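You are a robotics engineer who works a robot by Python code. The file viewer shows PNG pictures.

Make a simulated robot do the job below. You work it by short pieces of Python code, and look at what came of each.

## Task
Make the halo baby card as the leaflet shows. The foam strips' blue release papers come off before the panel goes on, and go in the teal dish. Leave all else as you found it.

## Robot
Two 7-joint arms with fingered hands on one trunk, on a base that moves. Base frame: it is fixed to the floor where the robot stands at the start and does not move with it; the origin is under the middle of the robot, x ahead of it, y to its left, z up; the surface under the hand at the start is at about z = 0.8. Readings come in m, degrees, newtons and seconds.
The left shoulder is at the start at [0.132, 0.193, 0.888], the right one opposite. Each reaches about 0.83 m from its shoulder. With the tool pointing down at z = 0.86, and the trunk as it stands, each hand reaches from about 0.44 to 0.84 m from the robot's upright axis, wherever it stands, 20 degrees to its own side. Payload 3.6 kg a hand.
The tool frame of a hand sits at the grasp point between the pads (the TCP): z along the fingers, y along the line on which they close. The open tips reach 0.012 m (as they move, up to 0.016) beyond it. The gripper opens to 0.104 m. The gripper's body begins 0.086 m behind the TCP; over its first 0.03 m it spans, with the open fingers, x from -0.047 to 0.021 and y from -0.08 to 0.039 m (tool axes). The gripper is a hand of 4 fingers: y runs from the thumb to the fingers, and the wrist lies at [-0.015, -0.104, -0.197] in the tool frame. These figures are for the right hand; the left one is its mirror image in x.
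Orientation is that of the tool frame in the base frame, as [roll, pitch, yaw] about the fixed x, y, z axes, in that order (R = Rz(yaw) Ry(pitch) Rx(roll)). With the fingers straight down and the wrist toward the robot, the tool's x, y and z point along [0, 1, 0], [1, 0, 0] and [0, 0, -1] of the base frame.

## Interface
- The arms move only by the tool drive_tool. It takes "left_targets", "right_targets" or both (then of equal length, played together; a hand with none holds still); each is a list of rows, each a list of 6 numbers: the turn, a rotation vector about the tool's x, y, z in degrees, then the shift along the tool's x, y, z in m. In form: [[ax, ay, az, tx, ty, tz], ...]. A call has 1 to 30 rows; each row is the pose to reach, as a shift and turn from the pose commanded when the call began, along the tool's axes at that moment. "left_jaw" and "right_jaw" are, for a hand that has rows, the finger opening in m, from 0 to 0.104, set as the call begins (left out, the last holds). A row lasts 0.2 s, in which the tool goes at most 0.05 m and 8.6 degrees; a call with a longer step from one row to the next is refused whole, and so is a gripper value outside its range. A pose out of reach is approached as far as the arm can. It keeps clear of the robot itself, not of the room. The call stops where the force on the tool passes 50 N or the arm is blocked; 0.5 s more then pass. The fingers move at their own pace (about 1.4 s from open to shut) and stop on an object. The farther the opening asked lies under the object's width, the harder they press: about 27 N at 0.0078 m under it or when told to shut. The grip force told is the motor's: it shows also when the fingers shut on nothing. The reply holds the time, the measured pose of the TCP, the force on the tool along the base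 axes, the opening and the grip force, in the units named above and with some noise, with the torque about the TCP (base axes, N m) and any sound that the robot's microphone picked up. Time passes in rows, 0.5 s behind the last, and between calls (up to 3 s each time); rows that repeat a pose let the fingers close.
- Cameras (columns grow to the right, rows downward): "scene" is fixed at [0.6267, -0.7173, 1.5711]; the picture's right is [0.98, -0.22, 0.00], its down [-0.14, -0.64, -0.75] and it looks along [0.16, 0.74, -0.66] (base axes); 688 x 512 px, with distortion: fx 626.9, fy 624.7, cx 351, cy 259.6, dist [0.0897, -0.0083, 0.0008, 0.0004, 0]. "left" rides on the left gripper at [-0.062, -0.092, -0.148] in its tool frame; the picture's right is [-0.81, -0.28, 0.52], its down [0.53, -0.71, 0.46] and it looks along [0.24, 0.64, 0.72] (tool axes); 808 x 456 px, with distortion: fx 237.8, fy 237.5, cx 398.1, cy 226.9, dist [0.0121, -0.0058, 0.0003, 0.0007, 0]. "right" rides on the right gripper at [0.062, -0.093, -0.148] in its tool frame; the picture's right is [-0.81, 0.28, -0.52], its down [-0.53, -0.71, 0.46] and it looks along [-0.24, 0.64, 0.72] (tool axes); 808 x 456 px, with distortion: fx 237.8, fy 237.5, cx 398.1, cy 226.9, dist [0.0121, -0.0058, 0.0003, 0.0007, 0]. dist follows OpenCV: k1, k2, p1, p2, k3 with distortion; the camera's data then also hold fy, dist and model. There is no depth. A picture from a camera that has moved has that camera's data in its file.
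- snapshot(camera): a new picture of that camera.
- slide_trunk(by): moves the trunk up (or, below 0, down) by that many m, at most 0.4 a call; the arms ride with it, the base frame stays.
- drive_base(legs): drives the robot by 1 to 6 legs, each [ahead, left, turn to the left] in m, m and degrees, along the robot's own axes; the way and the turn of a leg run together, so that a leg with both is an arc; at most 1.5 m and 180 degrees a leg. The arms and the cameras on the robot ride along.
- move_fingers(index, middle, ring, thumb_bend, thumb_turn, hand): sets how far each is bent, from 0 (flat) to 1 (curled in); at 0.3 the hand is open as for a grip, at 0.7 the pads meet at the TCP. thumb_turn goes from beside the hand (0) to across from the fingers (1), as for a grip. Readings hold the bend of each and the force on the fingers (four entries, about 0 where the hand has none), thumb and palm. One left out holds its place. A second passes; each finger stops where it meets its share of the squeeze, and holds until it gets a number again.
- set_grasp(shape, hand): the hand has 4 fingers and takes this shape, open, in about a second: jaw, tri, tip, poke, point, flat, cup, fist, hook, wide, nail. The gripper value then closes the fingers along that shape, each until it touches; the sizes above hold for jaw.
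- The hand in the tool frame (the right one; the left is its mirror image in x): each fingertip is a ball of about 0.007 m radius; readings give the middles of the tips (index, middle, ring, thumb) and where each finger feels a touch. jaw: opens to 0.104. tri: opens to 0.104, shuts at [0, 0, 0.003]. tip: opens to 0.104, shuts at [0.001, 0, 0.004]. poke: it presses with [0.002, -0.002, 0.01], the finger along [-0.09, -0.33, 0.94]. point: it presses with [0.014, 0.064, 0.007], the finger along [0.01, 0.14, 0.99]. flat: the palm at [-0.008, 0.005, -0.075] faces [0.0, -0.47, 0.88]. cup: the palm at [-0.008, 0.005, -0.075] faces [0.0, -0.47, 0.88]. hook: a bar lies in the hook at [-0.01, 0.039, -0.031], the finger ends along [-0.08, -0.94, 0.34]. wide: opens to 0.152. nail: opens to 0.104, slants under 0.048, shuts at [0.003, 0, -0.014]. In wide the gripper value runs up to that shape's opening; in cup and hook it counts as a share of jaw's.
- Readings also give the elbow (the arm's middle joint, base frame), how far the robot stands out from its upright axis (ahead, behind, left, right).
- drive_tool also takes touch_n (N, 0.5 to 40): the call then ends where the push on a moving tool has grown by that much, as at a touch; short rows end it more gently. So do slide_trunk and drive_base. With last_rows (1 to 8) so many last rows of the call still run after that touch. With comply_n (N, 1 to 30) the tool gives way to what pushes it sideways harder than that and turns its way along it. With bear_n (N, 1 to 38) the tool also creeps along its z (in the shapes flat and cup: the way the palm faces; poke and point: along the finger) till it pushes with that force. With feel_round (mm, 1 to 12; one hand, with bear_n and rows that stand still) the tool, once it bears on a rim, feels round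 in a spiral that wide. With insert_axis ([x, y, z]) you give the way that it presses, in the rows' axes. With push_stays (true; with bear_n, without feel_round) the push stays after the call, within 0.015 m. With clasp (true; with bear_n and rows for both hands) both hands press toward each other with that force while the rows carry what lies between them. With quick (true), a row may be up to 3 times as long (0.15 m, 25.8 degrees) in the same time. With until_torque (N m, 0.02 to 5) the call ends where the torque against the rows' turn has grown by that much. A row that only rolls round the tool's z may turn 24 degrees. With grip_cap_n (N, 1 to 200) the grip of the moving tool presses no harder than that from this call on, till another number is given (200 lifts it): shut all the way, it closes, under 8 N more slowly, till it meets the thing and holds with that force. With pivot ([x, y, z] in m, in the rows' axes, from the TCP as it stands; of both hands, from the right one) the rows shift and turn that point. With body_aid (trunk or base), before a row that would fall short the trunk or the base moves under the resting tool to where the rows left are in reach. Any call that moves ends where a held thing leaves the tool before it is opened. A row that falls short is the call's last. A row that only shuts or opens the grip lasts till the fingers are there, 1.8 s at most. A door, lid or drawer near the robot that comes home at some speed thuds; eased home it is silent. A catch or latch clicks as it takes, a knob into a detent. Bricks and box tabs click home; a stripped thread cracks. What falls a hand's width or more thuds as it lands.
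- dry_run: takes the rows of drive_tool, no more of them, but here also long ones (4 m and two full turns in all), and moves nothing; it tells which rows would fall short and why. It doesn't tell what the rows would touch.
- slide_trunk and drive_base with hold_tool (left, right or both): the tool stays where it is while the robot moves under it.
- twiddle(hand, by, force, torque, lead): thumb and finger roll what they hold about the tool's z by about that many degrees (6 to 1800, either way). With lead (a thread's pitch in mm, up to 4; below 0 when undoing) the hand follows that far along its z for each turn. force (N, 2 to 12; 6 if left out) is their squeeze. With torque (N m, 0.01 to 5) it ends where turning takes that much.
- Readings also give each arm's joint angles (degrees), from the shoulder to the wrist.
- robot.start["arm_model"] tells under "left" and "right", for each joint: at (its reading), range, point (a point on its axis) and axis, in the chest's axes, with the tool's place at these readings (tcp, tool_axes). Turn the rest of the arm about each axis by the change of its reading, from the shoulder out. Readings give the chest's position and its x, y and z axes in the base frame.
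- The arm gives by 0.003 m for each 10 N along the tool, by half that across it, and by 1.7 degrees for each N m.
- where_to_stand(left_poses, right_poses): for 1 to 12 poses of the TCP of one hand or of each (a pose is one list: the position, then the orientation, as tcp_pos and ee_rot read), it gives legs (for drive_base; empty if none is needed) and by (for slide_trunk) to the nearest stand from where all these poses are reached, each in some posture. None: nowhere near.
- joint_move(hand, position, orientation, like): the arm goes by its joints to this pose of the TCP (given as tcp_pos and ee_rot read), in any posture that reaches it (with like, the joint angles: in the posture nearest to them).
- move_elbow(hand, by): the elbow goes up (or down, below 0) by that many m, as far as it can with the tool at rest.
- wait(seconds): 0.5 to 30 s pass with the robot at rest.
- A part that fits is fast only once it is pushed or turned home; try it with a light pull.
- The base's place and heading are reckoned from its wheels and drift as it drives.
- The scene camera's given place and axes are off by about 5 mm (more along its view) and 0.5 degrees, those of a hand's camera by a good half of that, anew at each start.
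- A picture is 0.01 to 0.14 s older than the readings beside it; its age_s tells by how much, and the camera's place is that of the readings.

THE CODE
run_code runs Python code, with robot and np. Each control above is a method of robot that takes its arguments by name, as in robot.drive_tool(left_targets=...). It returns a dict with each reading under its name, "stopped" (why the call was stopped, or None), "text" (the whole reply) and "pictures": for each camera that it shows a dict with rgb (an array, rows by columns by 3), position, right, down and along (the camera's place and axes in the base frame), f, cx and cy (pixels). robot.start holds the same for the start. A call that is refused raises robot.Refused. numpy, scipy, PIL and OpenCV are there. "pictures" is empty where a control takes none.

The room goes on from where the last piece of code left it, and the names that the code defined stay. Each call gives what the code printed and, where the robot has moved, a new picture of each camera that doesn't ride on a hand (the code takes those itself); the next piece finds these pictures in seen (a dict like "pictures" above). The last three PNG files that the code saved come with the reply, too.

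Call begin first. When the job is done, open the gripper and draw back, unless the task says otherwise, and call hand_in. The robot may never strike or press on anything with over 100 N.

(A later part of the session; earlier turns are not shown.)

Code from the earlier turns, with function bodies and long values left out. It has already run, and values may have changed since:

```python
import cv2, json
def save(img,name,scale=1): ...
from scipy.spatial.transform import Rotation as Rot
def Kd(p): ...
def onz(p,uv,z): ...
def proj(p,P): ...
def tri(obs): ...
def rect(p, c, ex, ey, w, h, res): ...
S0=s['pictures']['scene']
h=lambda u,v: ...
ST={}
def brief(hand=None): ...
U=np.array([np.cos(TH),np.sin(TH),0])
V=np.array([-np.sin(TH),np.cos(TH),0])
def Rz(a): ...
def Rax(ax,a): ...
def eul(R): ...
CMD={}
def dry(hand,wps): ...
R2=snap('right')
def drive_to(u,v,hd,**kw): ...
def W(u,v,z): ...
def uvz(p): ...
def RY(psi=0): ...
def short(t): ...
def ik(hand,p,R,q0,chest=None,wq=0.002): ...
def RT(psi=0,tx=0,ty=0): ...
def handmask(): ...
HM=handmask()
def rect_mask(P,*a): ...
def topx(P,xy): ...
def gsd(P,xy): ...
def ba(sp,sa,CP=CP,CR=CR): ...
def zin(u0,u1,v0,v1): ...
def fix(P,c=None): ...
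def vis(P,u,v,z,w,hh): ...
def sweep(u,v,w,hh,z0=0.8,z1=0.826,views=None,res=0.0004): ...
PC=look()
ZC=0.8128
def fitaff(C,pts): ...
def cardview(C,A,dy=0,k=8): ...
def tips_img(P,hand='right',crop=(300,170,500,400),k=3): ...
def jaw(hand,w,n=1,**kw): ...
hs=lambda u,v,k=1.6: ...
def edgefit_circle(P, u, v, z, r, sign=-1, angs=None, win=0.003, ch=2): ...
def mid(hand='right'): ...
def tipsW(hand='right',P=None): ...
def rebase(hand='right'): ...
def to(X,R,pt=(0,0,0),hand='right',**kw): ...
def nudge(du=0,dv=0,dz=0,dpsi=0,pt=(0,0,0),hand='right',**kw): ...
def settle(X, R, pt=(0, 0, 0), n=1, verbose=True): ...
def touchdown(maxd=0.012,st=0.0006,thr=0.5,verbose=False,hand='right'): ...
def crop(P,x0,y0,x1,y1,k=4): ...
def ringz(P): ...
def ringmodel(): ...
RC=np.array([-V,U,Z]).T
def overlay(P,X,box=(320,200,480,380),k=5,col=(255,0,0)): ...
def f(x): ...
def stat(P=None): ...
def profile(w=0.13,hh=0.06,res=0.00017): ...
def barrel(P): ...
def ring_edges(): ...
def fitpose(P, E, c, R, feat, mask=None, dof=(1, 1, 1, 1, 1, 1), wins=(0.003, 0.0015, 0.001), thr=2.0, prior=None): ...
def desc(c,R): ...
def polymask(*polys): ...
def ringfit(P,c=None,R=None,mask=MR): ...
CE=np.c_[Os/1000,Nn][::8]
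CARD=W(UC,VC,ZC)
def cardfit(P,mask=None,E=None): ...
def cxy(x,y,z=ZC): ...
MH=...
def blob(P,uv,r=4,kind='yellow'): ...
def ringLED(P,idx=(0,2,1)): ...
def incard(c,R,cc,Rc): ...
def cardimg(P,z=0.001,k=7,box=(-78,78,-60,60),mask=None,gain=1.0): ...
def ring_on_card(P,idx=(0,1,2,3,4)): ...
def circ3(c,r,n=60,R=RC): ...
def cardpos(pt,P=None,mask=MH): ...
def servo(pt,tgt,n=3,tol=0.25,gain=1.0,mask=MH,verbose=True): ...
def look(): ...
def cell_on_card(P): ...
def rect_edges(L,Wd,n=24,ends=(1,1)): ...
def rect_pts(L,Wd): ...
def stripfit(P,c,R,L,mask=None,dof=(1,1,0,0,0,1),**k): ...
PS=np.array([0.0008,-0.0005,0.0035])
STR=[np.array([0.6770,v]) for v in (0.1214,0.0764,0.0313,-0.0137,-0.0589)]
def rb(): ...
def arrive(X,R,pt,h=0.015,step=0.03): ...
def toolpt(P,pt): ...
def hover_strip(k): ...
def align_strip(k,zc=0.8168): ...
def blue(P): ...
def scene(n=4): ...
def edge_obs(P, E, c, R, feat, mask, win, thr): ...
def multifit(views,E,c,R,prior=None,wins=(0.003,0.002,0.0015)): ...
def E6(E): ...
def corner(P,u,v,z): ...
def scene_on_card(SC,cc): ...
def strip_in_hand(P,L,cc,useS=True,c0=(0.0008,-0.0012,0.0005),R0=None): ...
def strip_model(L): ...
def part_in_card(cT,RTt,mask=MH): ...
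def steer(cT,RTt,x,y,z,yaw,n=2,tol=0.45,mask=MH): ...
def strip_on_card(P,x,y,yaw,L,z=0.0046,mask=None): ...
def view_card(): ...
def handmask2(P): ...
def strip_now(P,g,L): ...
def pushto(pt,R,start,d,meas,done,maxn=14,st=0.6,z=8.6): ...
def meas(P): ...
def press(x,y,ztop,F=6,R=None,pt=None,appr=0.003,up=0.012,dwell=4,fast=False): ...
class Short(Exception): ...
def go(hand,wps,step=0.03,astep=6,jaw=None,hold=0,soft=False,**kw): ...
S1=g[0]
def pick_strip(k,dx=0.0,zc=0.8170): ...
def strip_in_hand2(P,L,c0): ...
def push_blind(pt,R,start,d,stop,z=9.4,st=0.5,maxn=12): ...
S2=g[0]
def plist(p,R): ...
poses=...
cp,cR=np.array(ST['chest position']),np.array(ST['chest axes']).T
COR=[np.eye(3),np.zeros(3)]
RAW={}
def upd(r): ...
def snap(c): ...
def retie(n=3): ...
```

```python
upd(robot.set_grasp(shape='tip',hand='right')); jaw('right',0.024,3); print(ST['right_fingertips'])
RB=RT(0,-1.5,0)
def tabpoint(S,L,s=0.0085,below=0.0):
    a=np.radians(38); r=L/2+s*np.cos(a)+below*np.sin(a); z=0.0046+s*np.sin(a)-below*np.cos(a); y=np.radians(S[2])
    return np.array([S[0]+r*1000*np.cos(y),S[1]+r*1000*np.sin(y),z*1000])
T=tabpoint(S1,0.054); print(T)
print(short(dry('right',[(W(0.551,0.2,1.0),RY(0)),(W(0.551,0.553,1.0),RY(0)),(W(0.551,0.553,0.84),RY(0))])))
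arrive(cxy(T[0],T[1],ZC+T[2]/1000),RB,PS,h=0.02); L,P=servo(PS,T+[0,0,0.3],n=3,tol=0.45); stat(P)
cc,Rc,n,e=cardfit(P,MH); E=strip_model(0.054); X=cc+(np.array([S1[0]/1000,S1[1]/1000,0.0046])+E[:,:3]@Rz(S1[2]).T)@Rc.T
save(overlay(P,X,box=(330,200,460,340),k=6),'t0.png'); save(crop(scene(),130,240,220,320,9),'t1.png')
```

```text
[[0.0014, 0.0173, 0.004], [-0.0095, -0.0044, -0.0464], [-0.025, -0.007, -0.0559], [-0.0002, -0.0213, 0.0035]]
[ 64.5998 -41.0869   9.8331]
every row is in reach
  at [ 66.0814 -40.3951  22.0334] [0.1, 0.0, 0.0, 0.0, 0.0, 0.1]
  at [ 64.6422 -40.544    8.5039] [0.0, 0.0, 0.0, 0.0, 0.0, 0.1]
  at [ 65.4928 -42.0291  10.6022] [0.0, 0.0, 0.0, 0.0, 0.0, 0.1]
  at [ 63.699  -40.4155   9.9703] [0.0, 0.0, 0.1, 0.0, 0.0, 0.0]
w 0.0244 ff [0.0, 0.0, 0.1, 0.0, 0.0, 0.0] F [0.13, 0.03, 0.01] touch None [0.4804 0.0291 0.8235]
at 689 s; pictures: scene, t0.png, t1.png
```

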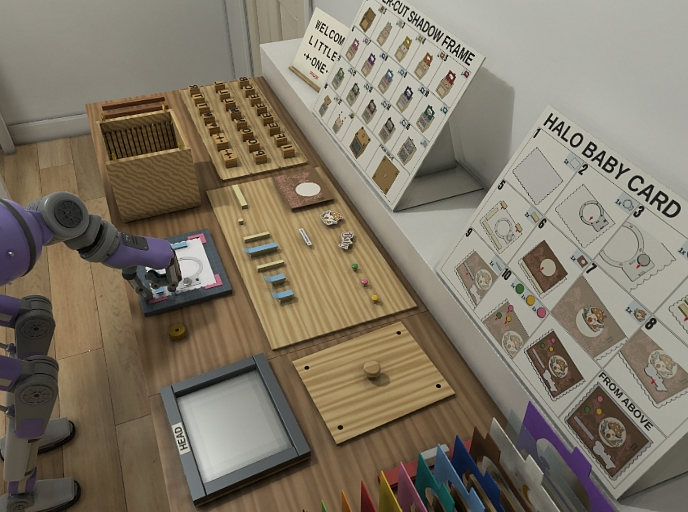

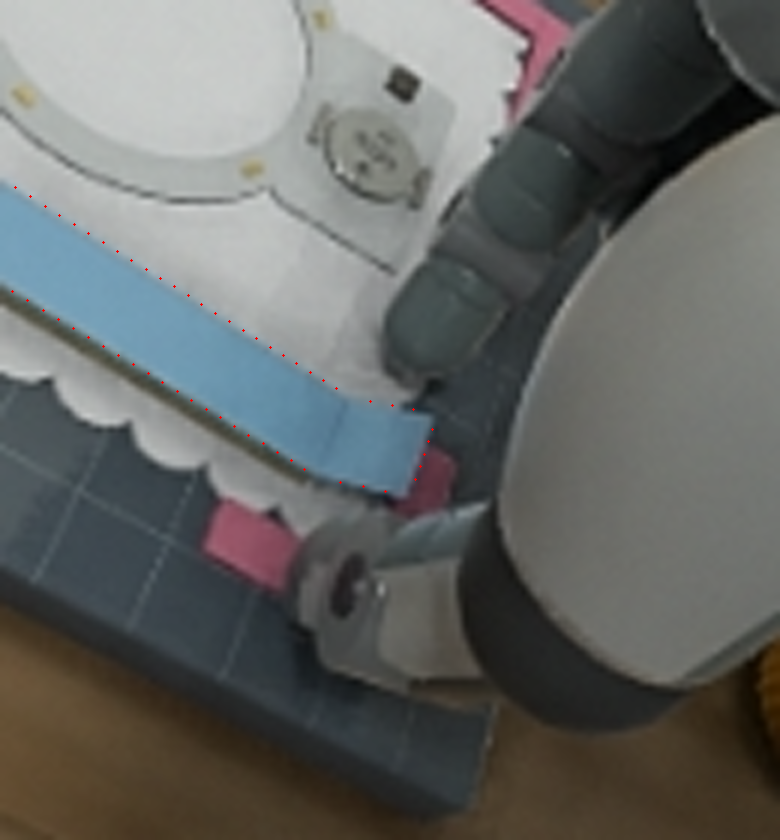

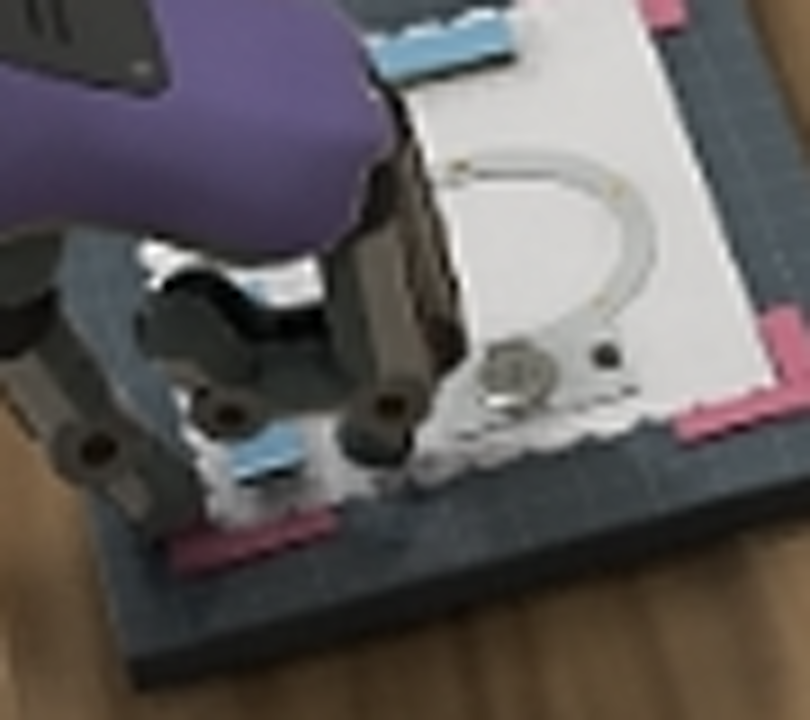

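```python
def tab_err(L,S,Ls):
    y=np.radians(S[2]); a=np.radians(38); d=np.array(L[:2])-S[:2]; r=d@[np.cos(y),np.sin(y)]-Ls*500; lat=d@[-np.sin(y),np.cos(y)]; z=L[2]-4.6
    return r*np.cos(a)+z*np.sin(a), -r*np.sin(a)+z*np.cos(a), lat   # along tab, above its plane, sideways
def at_tab(S,Ls,pt=None,s=0.0085,mask=None):
    pt=PS if pt is None else pt; T=tabpoint(S,Ls,s,0.0002)
    for i in range(7):
        L,P=cardpos(pt,mask=MH if mask is None else mask); e=tab_err(L,S,Ls); print('  at',L.round(1),'tab',np.round(e,1),max(ST['right_finger forces']))
        if abs(e[0]-s*1000)<1.3 and -0.7<e[1]<0.35 and abs(e[2])<1.0: break
        d=T-L; d=d*(1.0 if np.linalg.norm(d)>3 else 0.5)/1000; nudge(du=d[1],dv=-d[0],dz=d[2],step=0.004,hold=2)
    return P
P0=at_tab(S1,0.054)
jaw('right',0.003,7,grip_cap_n=8); P1=look(); stat(); Ps=[P0,P1]
for i in range(4):
    r=nudge(dv=0.0006,dz=0.0013,hold=2); P=look(); stat()
    if r['stopped'] or max(ST['right_finger forces'])<0.5: break
Ps.append(P); save(np.hstack([crop(Q,320,210,450,340,4) for Q in Ps]),'t0.png')
```

```text
at [ 63.7 -40.4  10. ] tab [7.8 0.7 0.7] 0.1
  at [ 64.9 -40.8   9.9] tab [ 8.8 -0.1  0.3] 0.1
w 0.0018 ff [0.1, 0.0, 0.0, 0.0, 0.0, 0.1] F [-0.4, 0.85, 2.0] touch None 
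w 0.0024 ff [0.0, 0.0, 0.0, 0.0, 3.3, 0.0] F [-0.09, 0.83, 1.8] touch [[0.0, -0.0025, 0.0065]] 
!! stopped: stopped in row 3 (right hand): the held thing left the tool; the commanded pose is now the measured one err 0.0024 0.4
w 0.0036 ff [0.5, 0.0, 0.1, 0.1, 0.9, 0.0] F [0.31, 0.82, 1.67] touch [[-0.0025, 0.0066, 0.0087], [-0.0031, -0.0065, 0.0084]]
at 695 s; pictures: scene, t0.png
```

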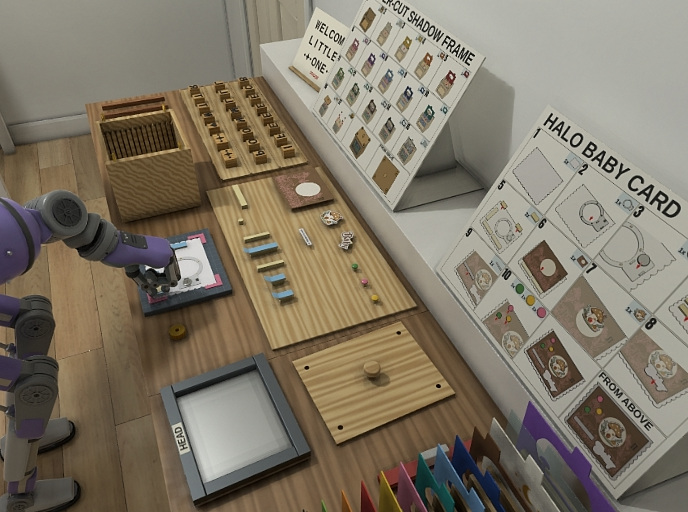

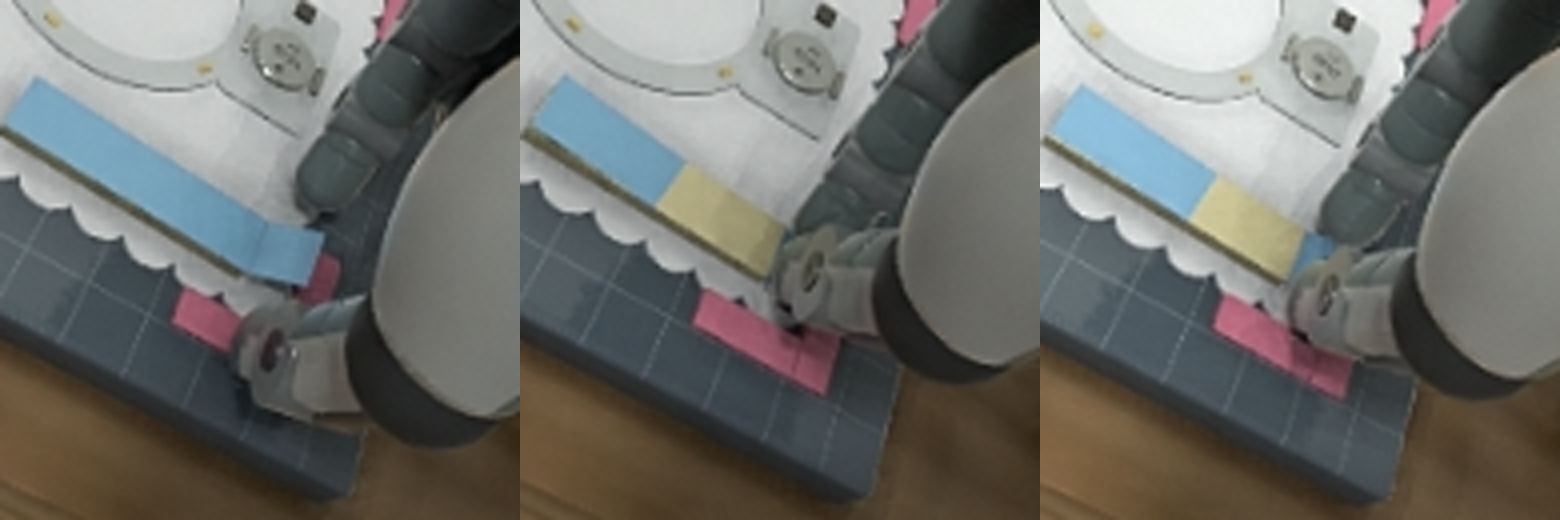

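```python
jaw('right',0.024,3); nudge(dz=0.025,step=0.008); P=view_card(); print(strip_on_card(P,*S1,0.054),strip_on_card(P,*S2,0.054)); save(cardimg(P,z=0.0045),'t0.png')
```

```text
(array([ 30.87, -40.37,  -1.32]), 56, 0.0) (array([-55.01,  -0.3 , -90.39]), 56, 0.01)
at 698 s; pictures: scene, t0.png
```

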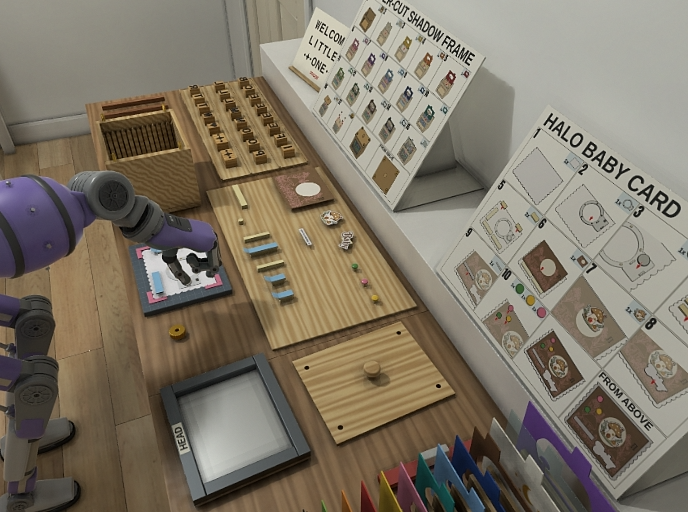

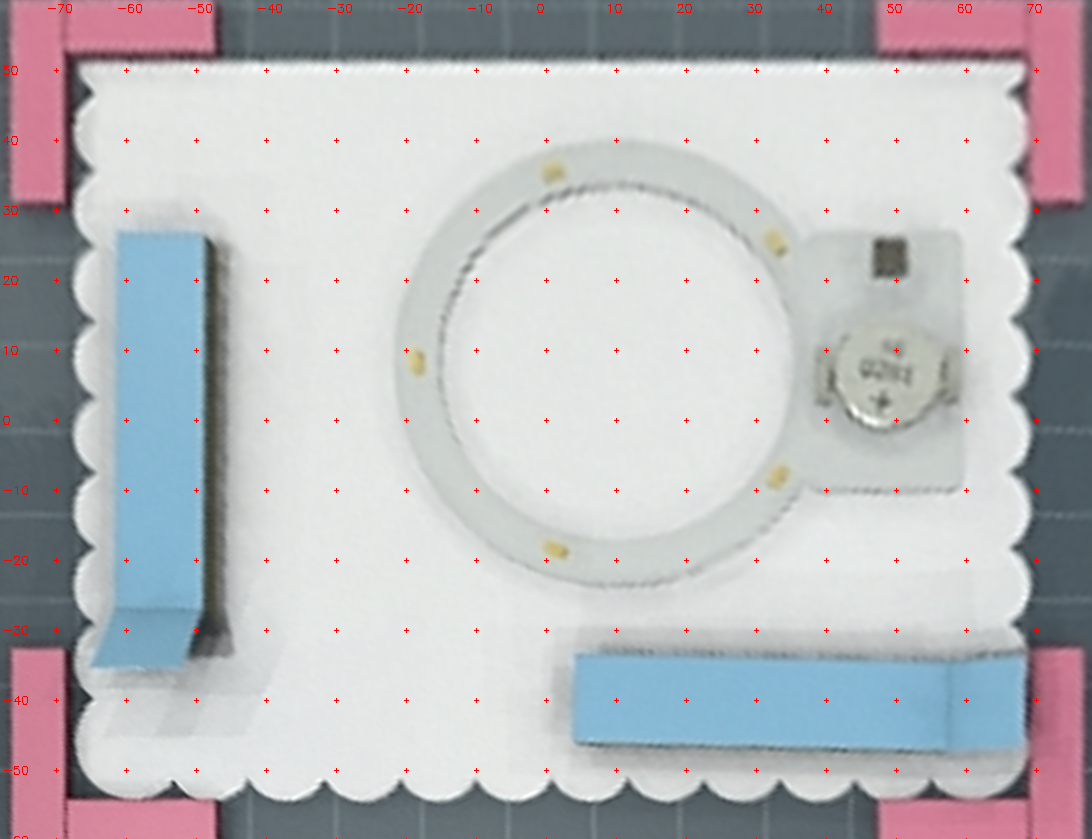

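```python
upd(robot.set_grasp(shape='nail',hand='right')); jaw('right',0.018,3); print(ST['right_fingertips'])
PN2=np.array([0.0028,-0.001,-0.0075]); RNn=RT(0,-2.2,0); T=tabpoint(S1,0.054)
arrive(cxy(T[0],T[1],ZC+T[2]/1000),RNn,PN2,h=0.02); P0=at_tab(S1,0.054,PN2)
jaw('right',0.0,7,grip_cap_n=8); P1=look(); stat(); Ps=[P0,P1]
save(np.hstack([crop(Q,320,210,450,340,5) for Q in Ps]),'t0.png')
```

```text
[[0.003, 0.0151, -0.0131], [-0.0092, -0.0038, -0.0474], [-0.0252, -0.0072, -0.0549], [0.0019, -0.0163, -0.0154]]
  at [ 65.1 -40.1  21.3] tab [15.9  8.7  1. ] 0.1
  at [ 65.3 -41.6   9.7] tab [ 9.  -0.5 -0.5] 0.1
!! stopped: stopped in row 3 (right hand): the held thing left the tool; the commanded pose is now the measured one err 0.0023 0.1
w 0.0002 ff [0.1, 0.1, 0.0, 0.0, 0.0, 0.0] F [-0.04, 0.07, -0.27] touch None
at 706 s; pictures: scene, t0.png
```

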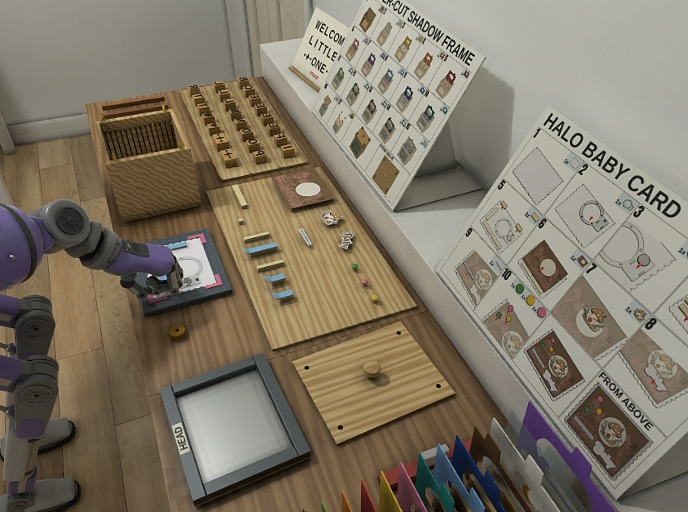

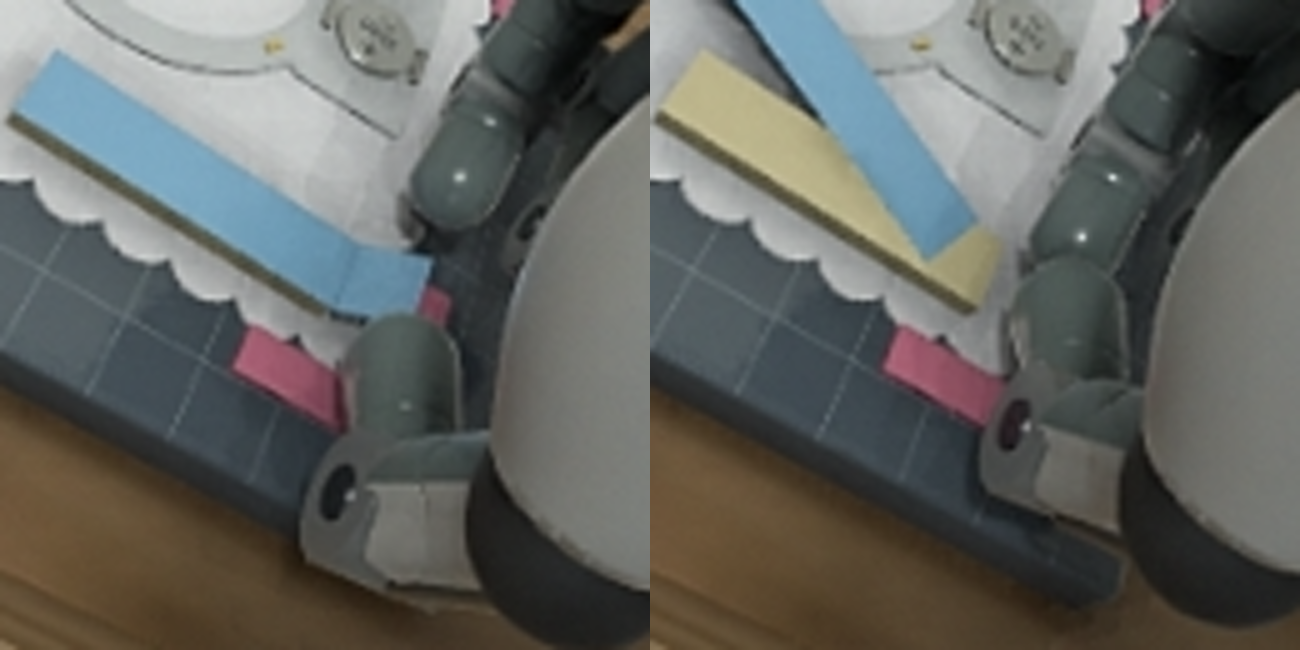

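```python
nudge(dz=0.03,step=0.008); jaw('right',0.02,2); P=view_card(); Pv=P; to(W(0.60,0.03,0.87),RY(20),hold=2); Pw=look()
save(cardimg(Pv,z=0.0045),'t0.png'); save(cardimg(Pw,z=0.0045),'t1.png'); save(crop(scene(),125,225,235,320,9),'t2.png')
```

```text
at 712 s; pictures: scene, t0.png, t1.png, t2.png
```

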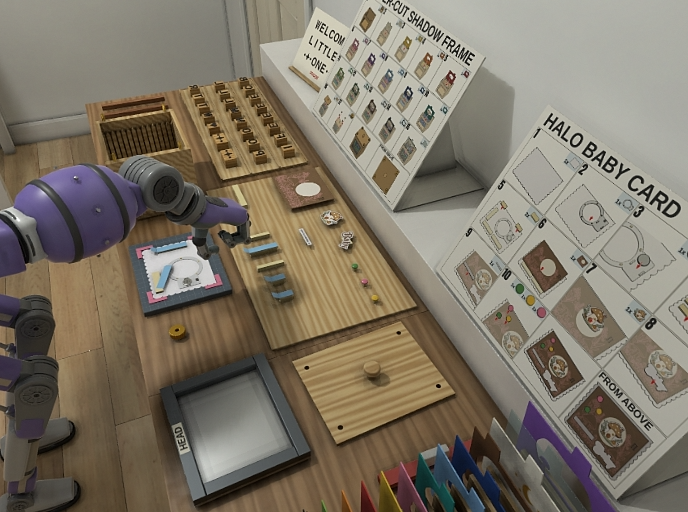

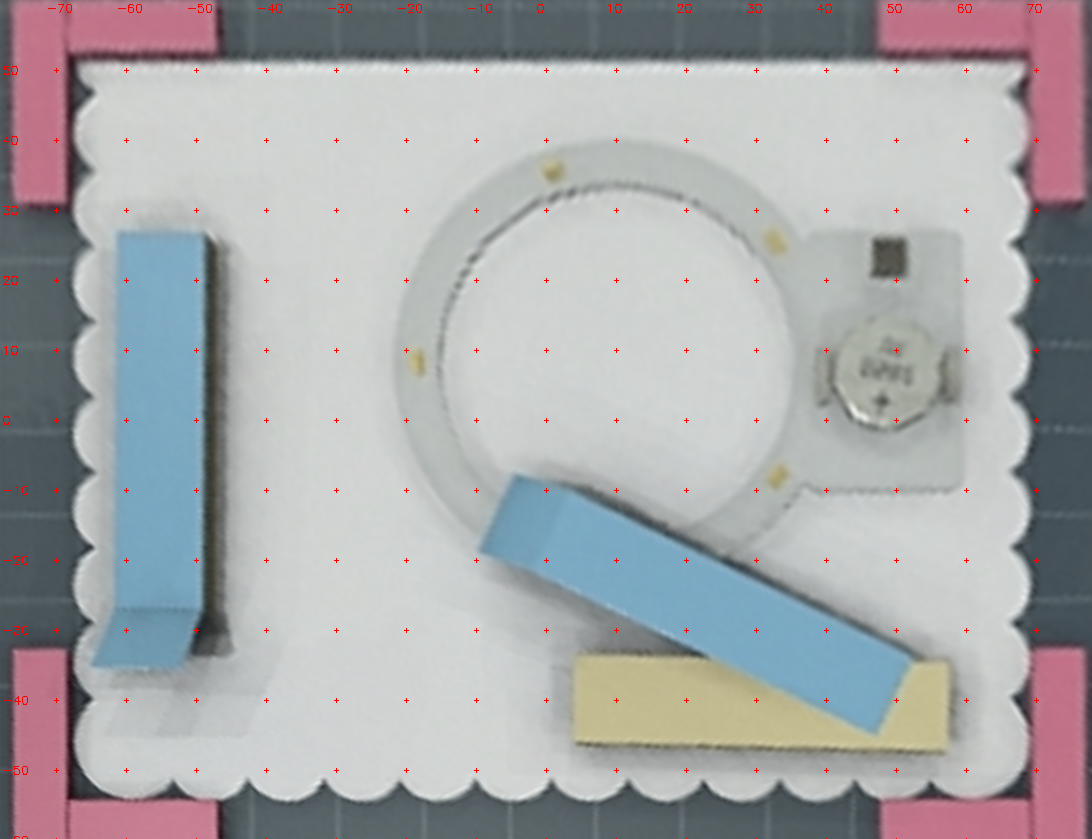

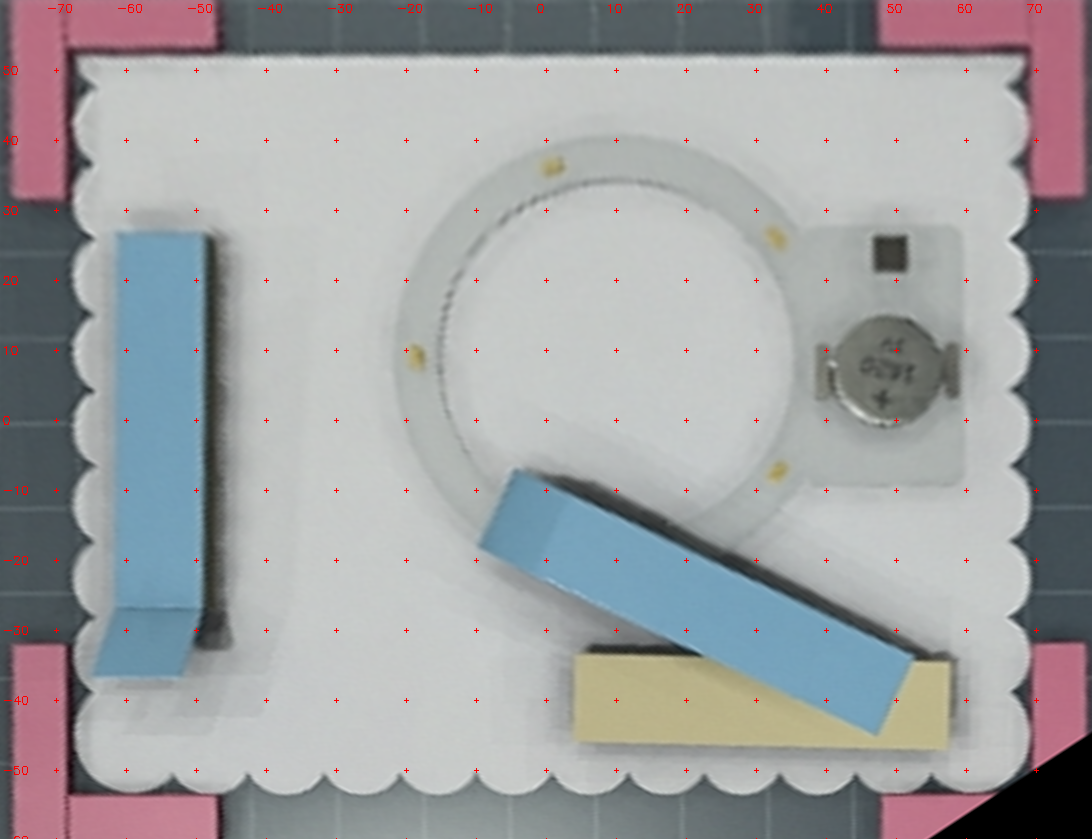

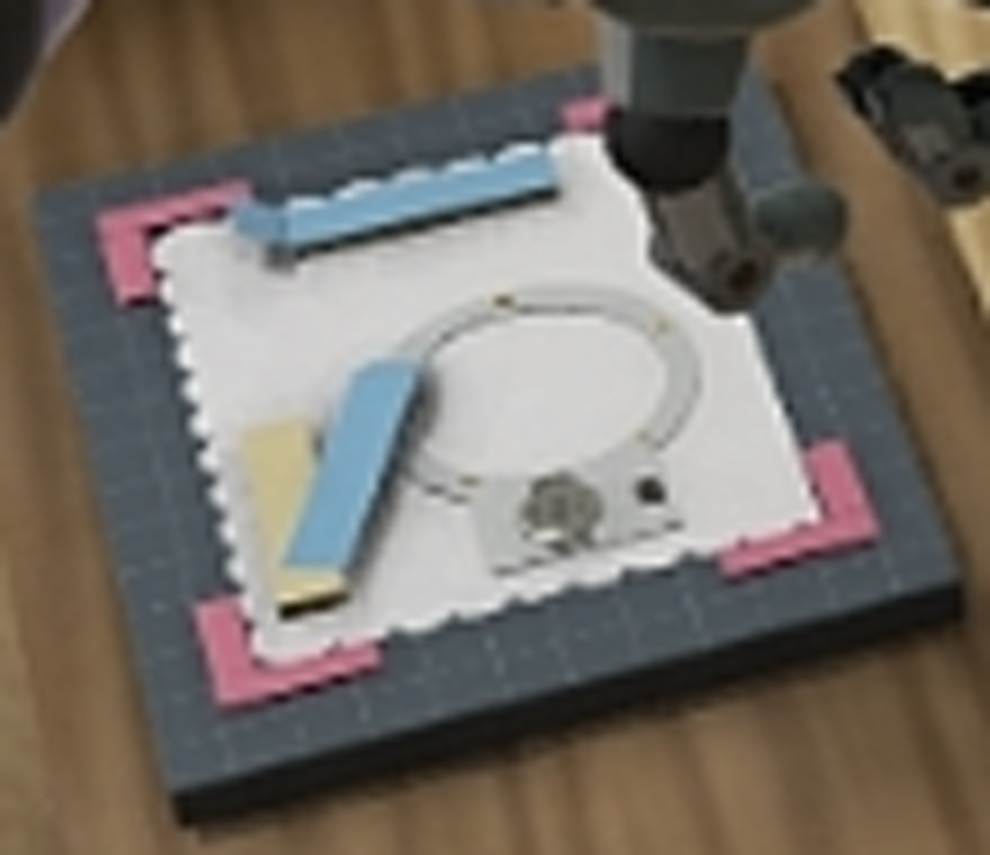

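```python
def tied(P,mask=None):
    cc,Rc,n,e=cardfit(P,mask); Q=dict(P); Rn=RC@Rc.T; Q['position']=CARD+Rn@(P['position']-cc)
    for k in ('right','down','along'): Q[k]=Rn@np.array(P[k])
    Q['tcpb']=CARD+Rn@(P['tcpb']-cc); Q['tcp']=(P['tcp'][0],Rn@P['tcp'][1]); return Q
Qv,Qw=tied(Pv),tied(Pw)
R0_=RC@Rz(154.5)@Rax([0,1,0],-4)@Rax([1,0,0],180); c0_=cxy(25.5,-27.5,ZC+0.0066); E=strip_model(0.054)
c,R,n,e=multifit([(Q,blue(Q),HM>0,0.8,1) for Q in (Qv,Qw)],E,c0_,R0_); print(RC.T@(c-CARD)*1000,(RC.T@R),n,e)
for x in (-0.027,0,0.015,0.027): print(x,RC.T@(c+R[:,0]*x-CARD)*1000)
PAP=(c,R)
u0,v0=proj(Qv,c)[0].astype(int); u1,v1=proj(Qw,c)[0].astype(int)
save(np.hstack([overlay(Qv,c+E[:,:3]@R.T,box=(u0-70,v0-60,u0+70,v0+60),k=5),overlay(Qw,c+E[:,:3]@R.T,box=(max(u1-70,0),min(v1-60,336),max(u1-70,0)+140,min(v1-60,336)+120),k=5)]),'t0.png')
```

```text
[ 25.3194 -27.5439   5.8162] [[-0.9062  0.4213 -0.0354]
 [ 0.4212  0.9069  0.011 ]
 [ 0.0367 -0.005  -0.9993]] [67, 67] 0.17831041750334575
-0.027 [ 49.7875 -38.9162   4.8241]
0 [ 25.3194 -27.5439   5.8162]
0.015 [ 11.7261 -21.226    6.3674]
0.027 [  0.8514 -16.1717   6.8084]
at 712 s; pictures: t0.png
```

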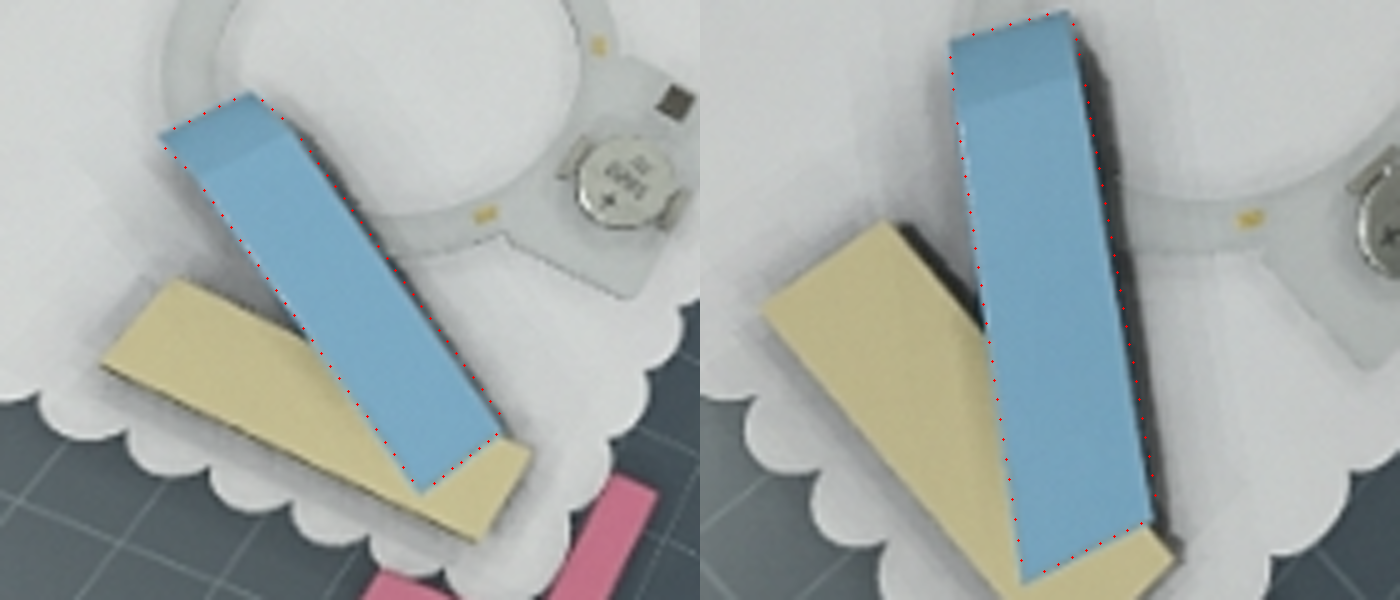

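```python
o0=(u0-70,v0-60); o1=(max(u1-70,0),min(v1-60,336)); px=lambda o,q:(o[0]+(q[0]+.5)/5-.5,o[1]+(q[1]+.5)/5-.5)
for a,b in (((190,172),(258,107)),((287,122),(380,78)),((421,492),(322,583)),((498,434),(450,522)),((160,134),(250,42)),((253,93),(368,12))):
    X,e=tri([(Qv,px(o0,a)),(Qw,px(o1,b))]); print(RC.T@(X-CARD)*1000,e)
PNN=np.array([0.0028,-0.001,-0.0088]); Rp=RT(-25,-2.2,0); T=np.array([5.4,-18.3,6.9])
jaw('right',0.016,3)
def place_pt(pt,T,tol=(0.9,0.7,0.4),n=7,mask=None):
    for i in range(n):
        L,P=cardpos(pt,mask=MH if mask is None else mask); d=np.array(T)-L; f=max(ST['right_finger forces'])
        if (np.abs(d)<tol).all(): break
        d=d*(1.0 if np.linalg.norm(d)>3 else 0.5)/1000; nudge(du=d[1],dv=-d[0],dz=d[2],step=0.004,hold=2)
    print('  at',L.round(1),'ff',f,'tries',i); return P
arrive(cxy(T[0],T[1],ZC+T[2]/1000),Rp,PNN,h=0.018); P0=place_pt(PNN,T)
save(crop(P0,330,200,460,340,6),'t0.png')
```

```text
[ -1.9514 -21.9931   7.9788] [0.0006, 0.0006]
[  4.4217 -11.6558  12.4305] [0.0009, 0.0009]
[ 46.9535 -44.9292   6.1153] [0.0, 0.0]
[ 52.3812 -34.0997   2.5279] [0.0003, 0.0003]
[ -9.8907 -18.0821   3.0711] [0.0, 0.0]
[-4.9072 -6.6243  0.6645] [0.0001, 0.0001]
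  at [  5.7 -18.2   6.9] ff 0.1 tries 1
at 717 s; pictures: scene, t0.png
```

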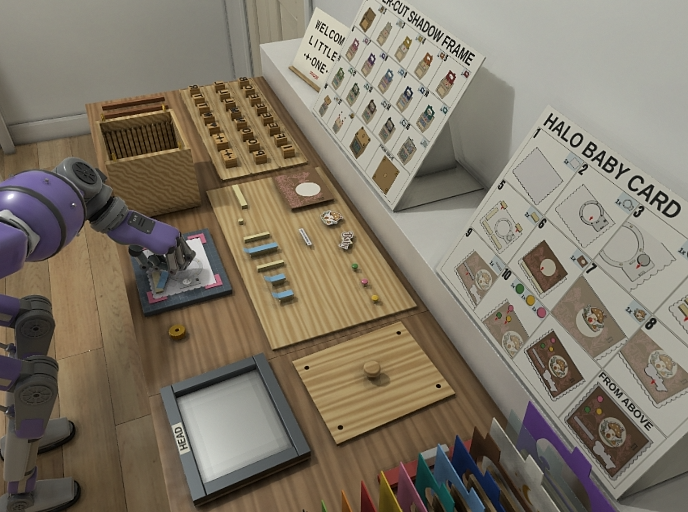

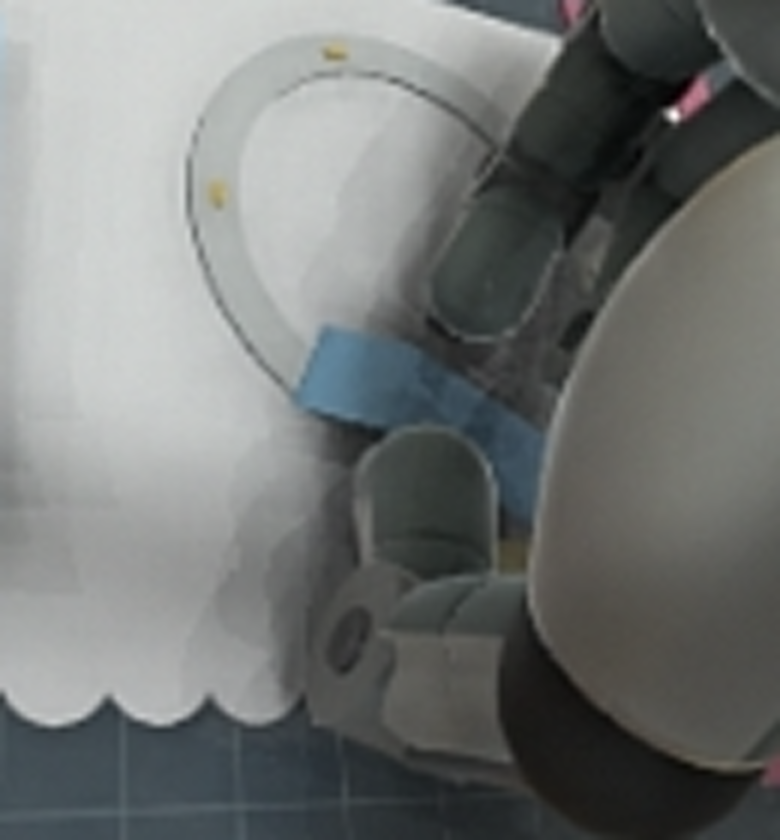

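```python
MNL=polymask([(398,250),(405,228),(420,200),(470,150),(808,150),(808,456),(595,456),(555,360),(490,340),(378,345),(378,295),(386,275),(395,268),(408,268),(416,280),(416,262),(402,260)])
Q0=tied(P0,MH); c,R,n,e=multifit([(Qv,blue(Qv),HM>0,0.8,1),(Qw,blue(Qw),HM>0,0.8,1),(Q0,blue(Q0),MNL,0.8,1)],E,*PAP,wins=(0.002,0.0015))
T=RC.T@(c+R[:,0]*0.022-CARD)*1000; print(T,n,e,'tab tip',RC.T@(c+R@np.array([0.0367,0,0.0076])-CARD)*1000)
T[2]=(T[2]+7.8)/2
P0=place_pt(PNN,T); jaw('right',0.004,8,grip_cap_n=1.5); P1=look(); stat()
save(np.hstack([crop(Q,340,210,450,330,6) for Q in (P0,P1)]),'t0.png')
```

```text
[  5.3698 -18.3144   6.7936] [67, 67, 15] 0.2270845702882715 tab tip [ -8.1685 -11.9699  -0.2995]
  at [  5.7 -18.3   7.1] ff 0.1 tries 2
w 0.0052 ff [1.7, 0.0, 0.0, 0.1, 2.2, 0.1] F [0.08, 0.12, 0.11] touch [[0.0025, 0.0029, -0.0074], [0.0013, -0.0089, -0.0076]]
at 720 s; pictures: scene, t0.png
```

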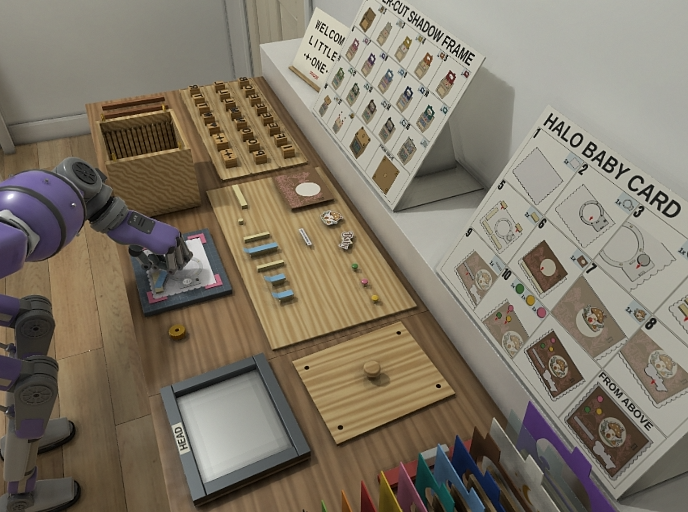

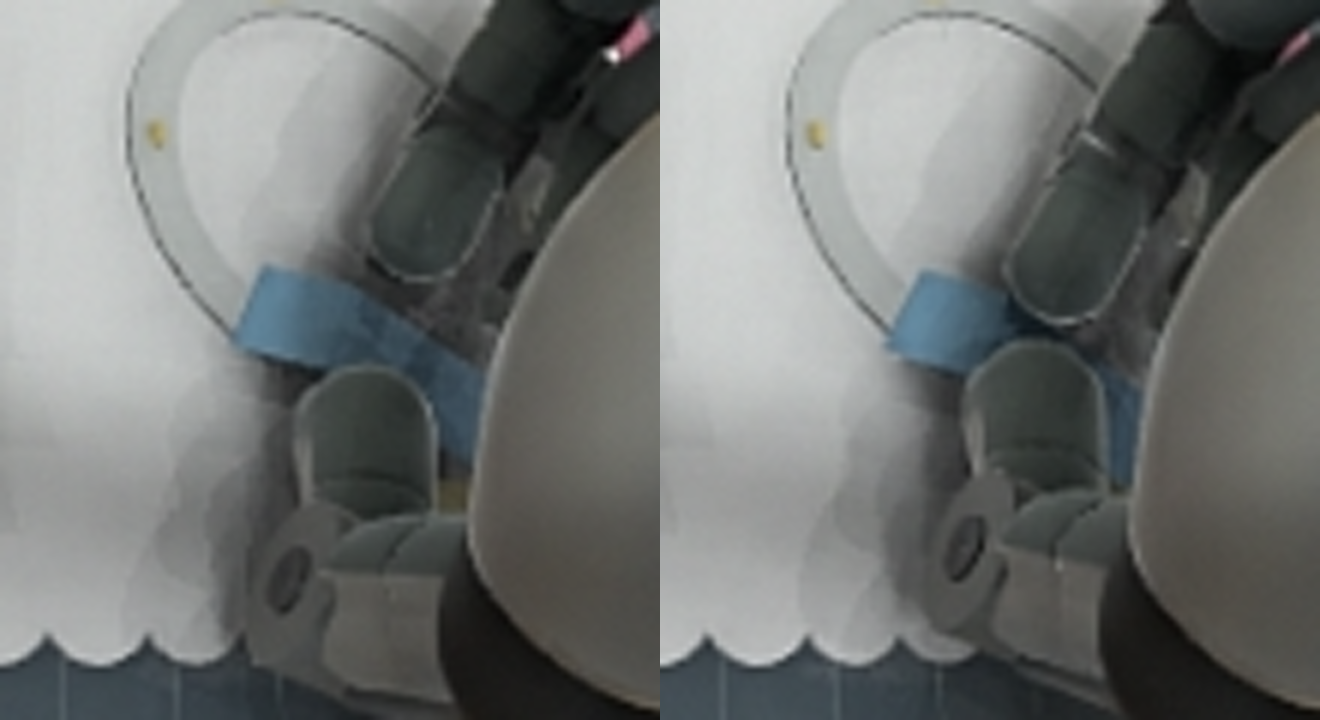

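```python
nudge(dz=0.006,step=0.002,hold=2); stat(); nudge(dz=0.03,step=0.006,hold=2); stat(); P=look()
DISH=np.array([0.551,0.553])
def way_to_dish(R): return [(W(0.62,0.13,0.90),RY(0)),(W(0.66,0.17,0.975),RY(0)),(W(0.665,0.50,0.975),RY(0)),(W(DISH[0],DISH[1],0.96),RY(0))]
print(short(dry('right',way_to_dish(None)+[(W(*DISH,0.83),RY(0))])))
save(np.hstack([crop(P,340,210,450,330,6),crop(scene(),130,210,220,300,8)]),'t0.png')
```

```text
!! stopped: stopped in row 4 (right hand): the held thing left the tool; the commanded pose is now the measured one err 0.0019 0.2
w 0.0047 ff [0.0, 0.0, 0.0, 0.1, 0.1, 0.0] F [0.08, 0.12, 0.11] touch None 
w 0.0047 ff [0.0, 0.1, 0.0, 0.0, 0.0, 0.1] F [0.29, -0.12, 0.52] touch None 
every row is in reach
at 723 s; pictures: scene, t0.png
```

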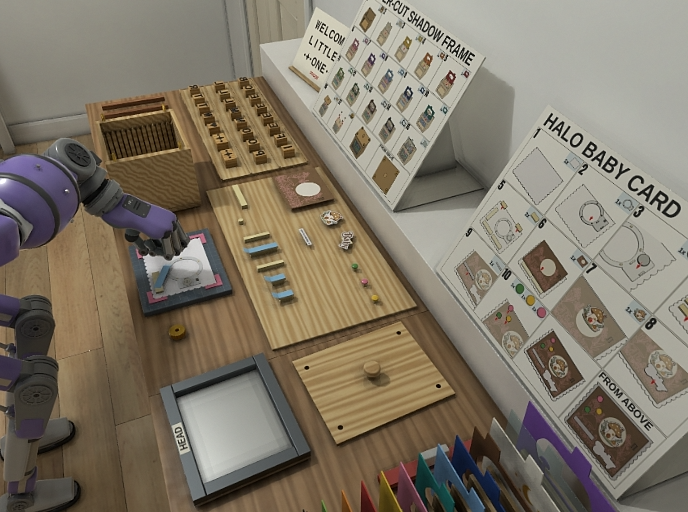

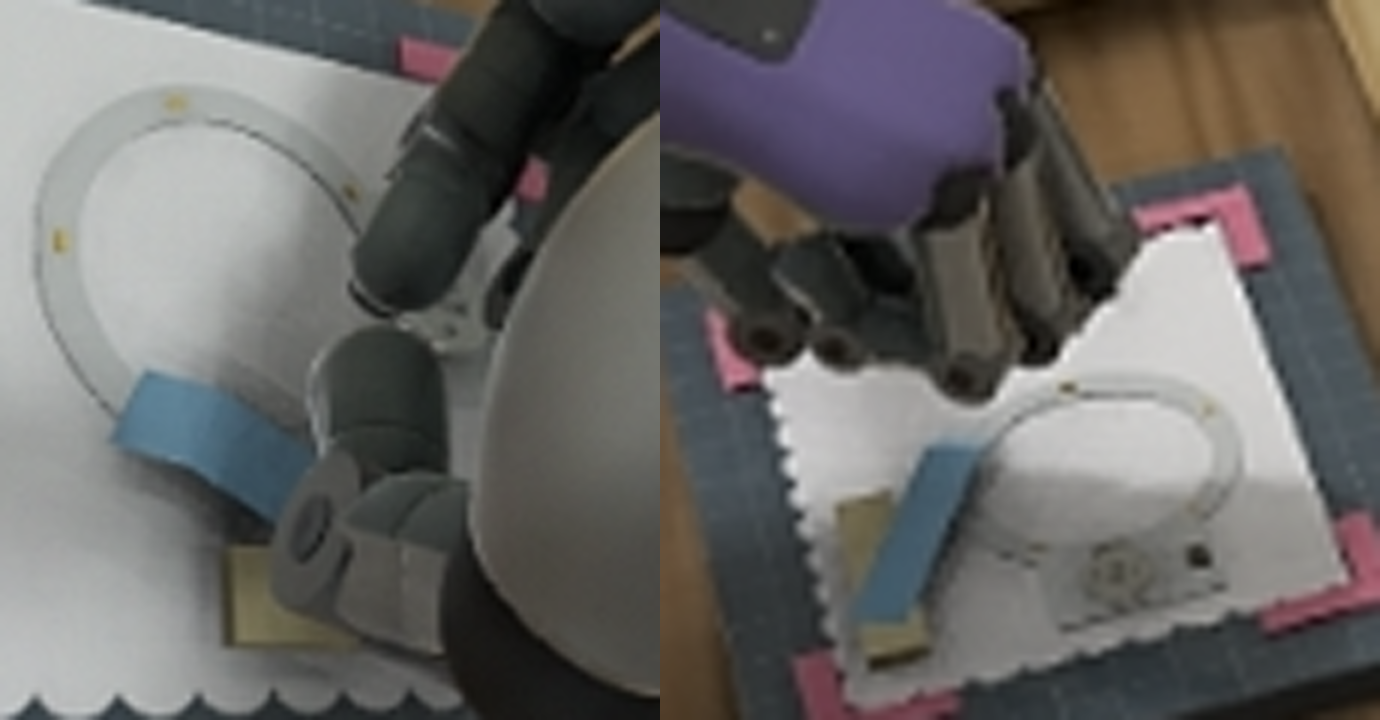

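```python
jaw('right',0.016,2)
def fit_paper(guess,L,extra=[]):
    Qs=[tied(view_card())]; to(W(0.60,0.05,0.87),RY(20),hold=2); Qs.append(tied(look())); to(W(0.50,0.0,0.87),RY(-45),hold=2); Qs.append(tied(look()))
    E=strip_model(L); c,R,n,e=multifit([(Q,blue(Q),HM>0,0.8,1) for Q in Qs],E,*guess)
    print(RC.T@(c-CARD)*1000,'dir',np.degrees(np.arctan2(*(RC.T@R[:,0])[1::-1])).round(1),n,round(e,2),'hinge',RC.T@(c+R[:,0]*L/2-CARD)*1000,'end',RC.T@(c-R[:,0]*L/2-CARD)*1000,'tip',RC.T@(c+R@np.array([L/2+0.0097,0,0.0076])-CARD)*1000)
    ims=[]
    for Q in Qs:
        u0,v0=proj(Q,c)[0].astype(int); x0=int(np.clip(u0-65,0,678)); y0=int(np.clip(v0-60,0,336)); ims.append(overlay(Q,c+E[:,:3]@R.T,box=(x0,y0,x0+130,y0+120),k=4))
    save(np.hstack(ims),'t2.png'); return c,R
PAP=fit_paper(PAP,0.054); c,R=PAP
T=RC.T@(c+R[:,0]*0.0235-CARD)*1000; T[2]=5.6; psi=np.degrees(np.arctan2(*(RC.T@R[:,0])[1::-1]))-180; print(T,psi); Rp=RT(psi,-2.2,0)
arrive(cxy(T[0],T[1],ZC+T[2]/1000),Rp,PNN,h=0.018); P0=place_pt(PNN,T); jaw('right',0.002,8,grip_cap_n=1.5); P1=look(); stat()
nudge(dz=0.004,step=0.001,hold=2); stat(); P2=look()
save(np.hstack([crop(Q,345,215,445,325,5) for Q in (P0,P1,P2)]),'t0.png')
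```

```text
[ 23.214  -30.5288   5.7036] dir 152.7 [67, 67, 67] 0.28 hinge [ -0.7547 -18.1579   6.9122] end [ 47.1827 -42.8998   4.495 ] tip [ -9.6649 -13.5514  -0.2459]
[  2.3524 -19.7615   5.6   ] -27.299612359287238
  at [  2.7 -20.4   5.3] ff 0.0 tries 3
w 0.0071 ff [1.6, 0.0, 0.1, 0.0, 1.7, 0.0] F [0.1, 0.14, 1.13] touch [[0.0036, 0.0041, -0.0085], [0.0055, -0.008, -0.0086]] 
w 0.0058 ff [1.6, 0.0, 0.1, 0.1, 1.0, 0.0] F [0.14, 0.04, -0.03] touch [[0.0036, 0.004, -0.0079], [0.0052, -0.0086, -0.0077]]
at 737 s; pictures: scene, t2.png, t0.png
```

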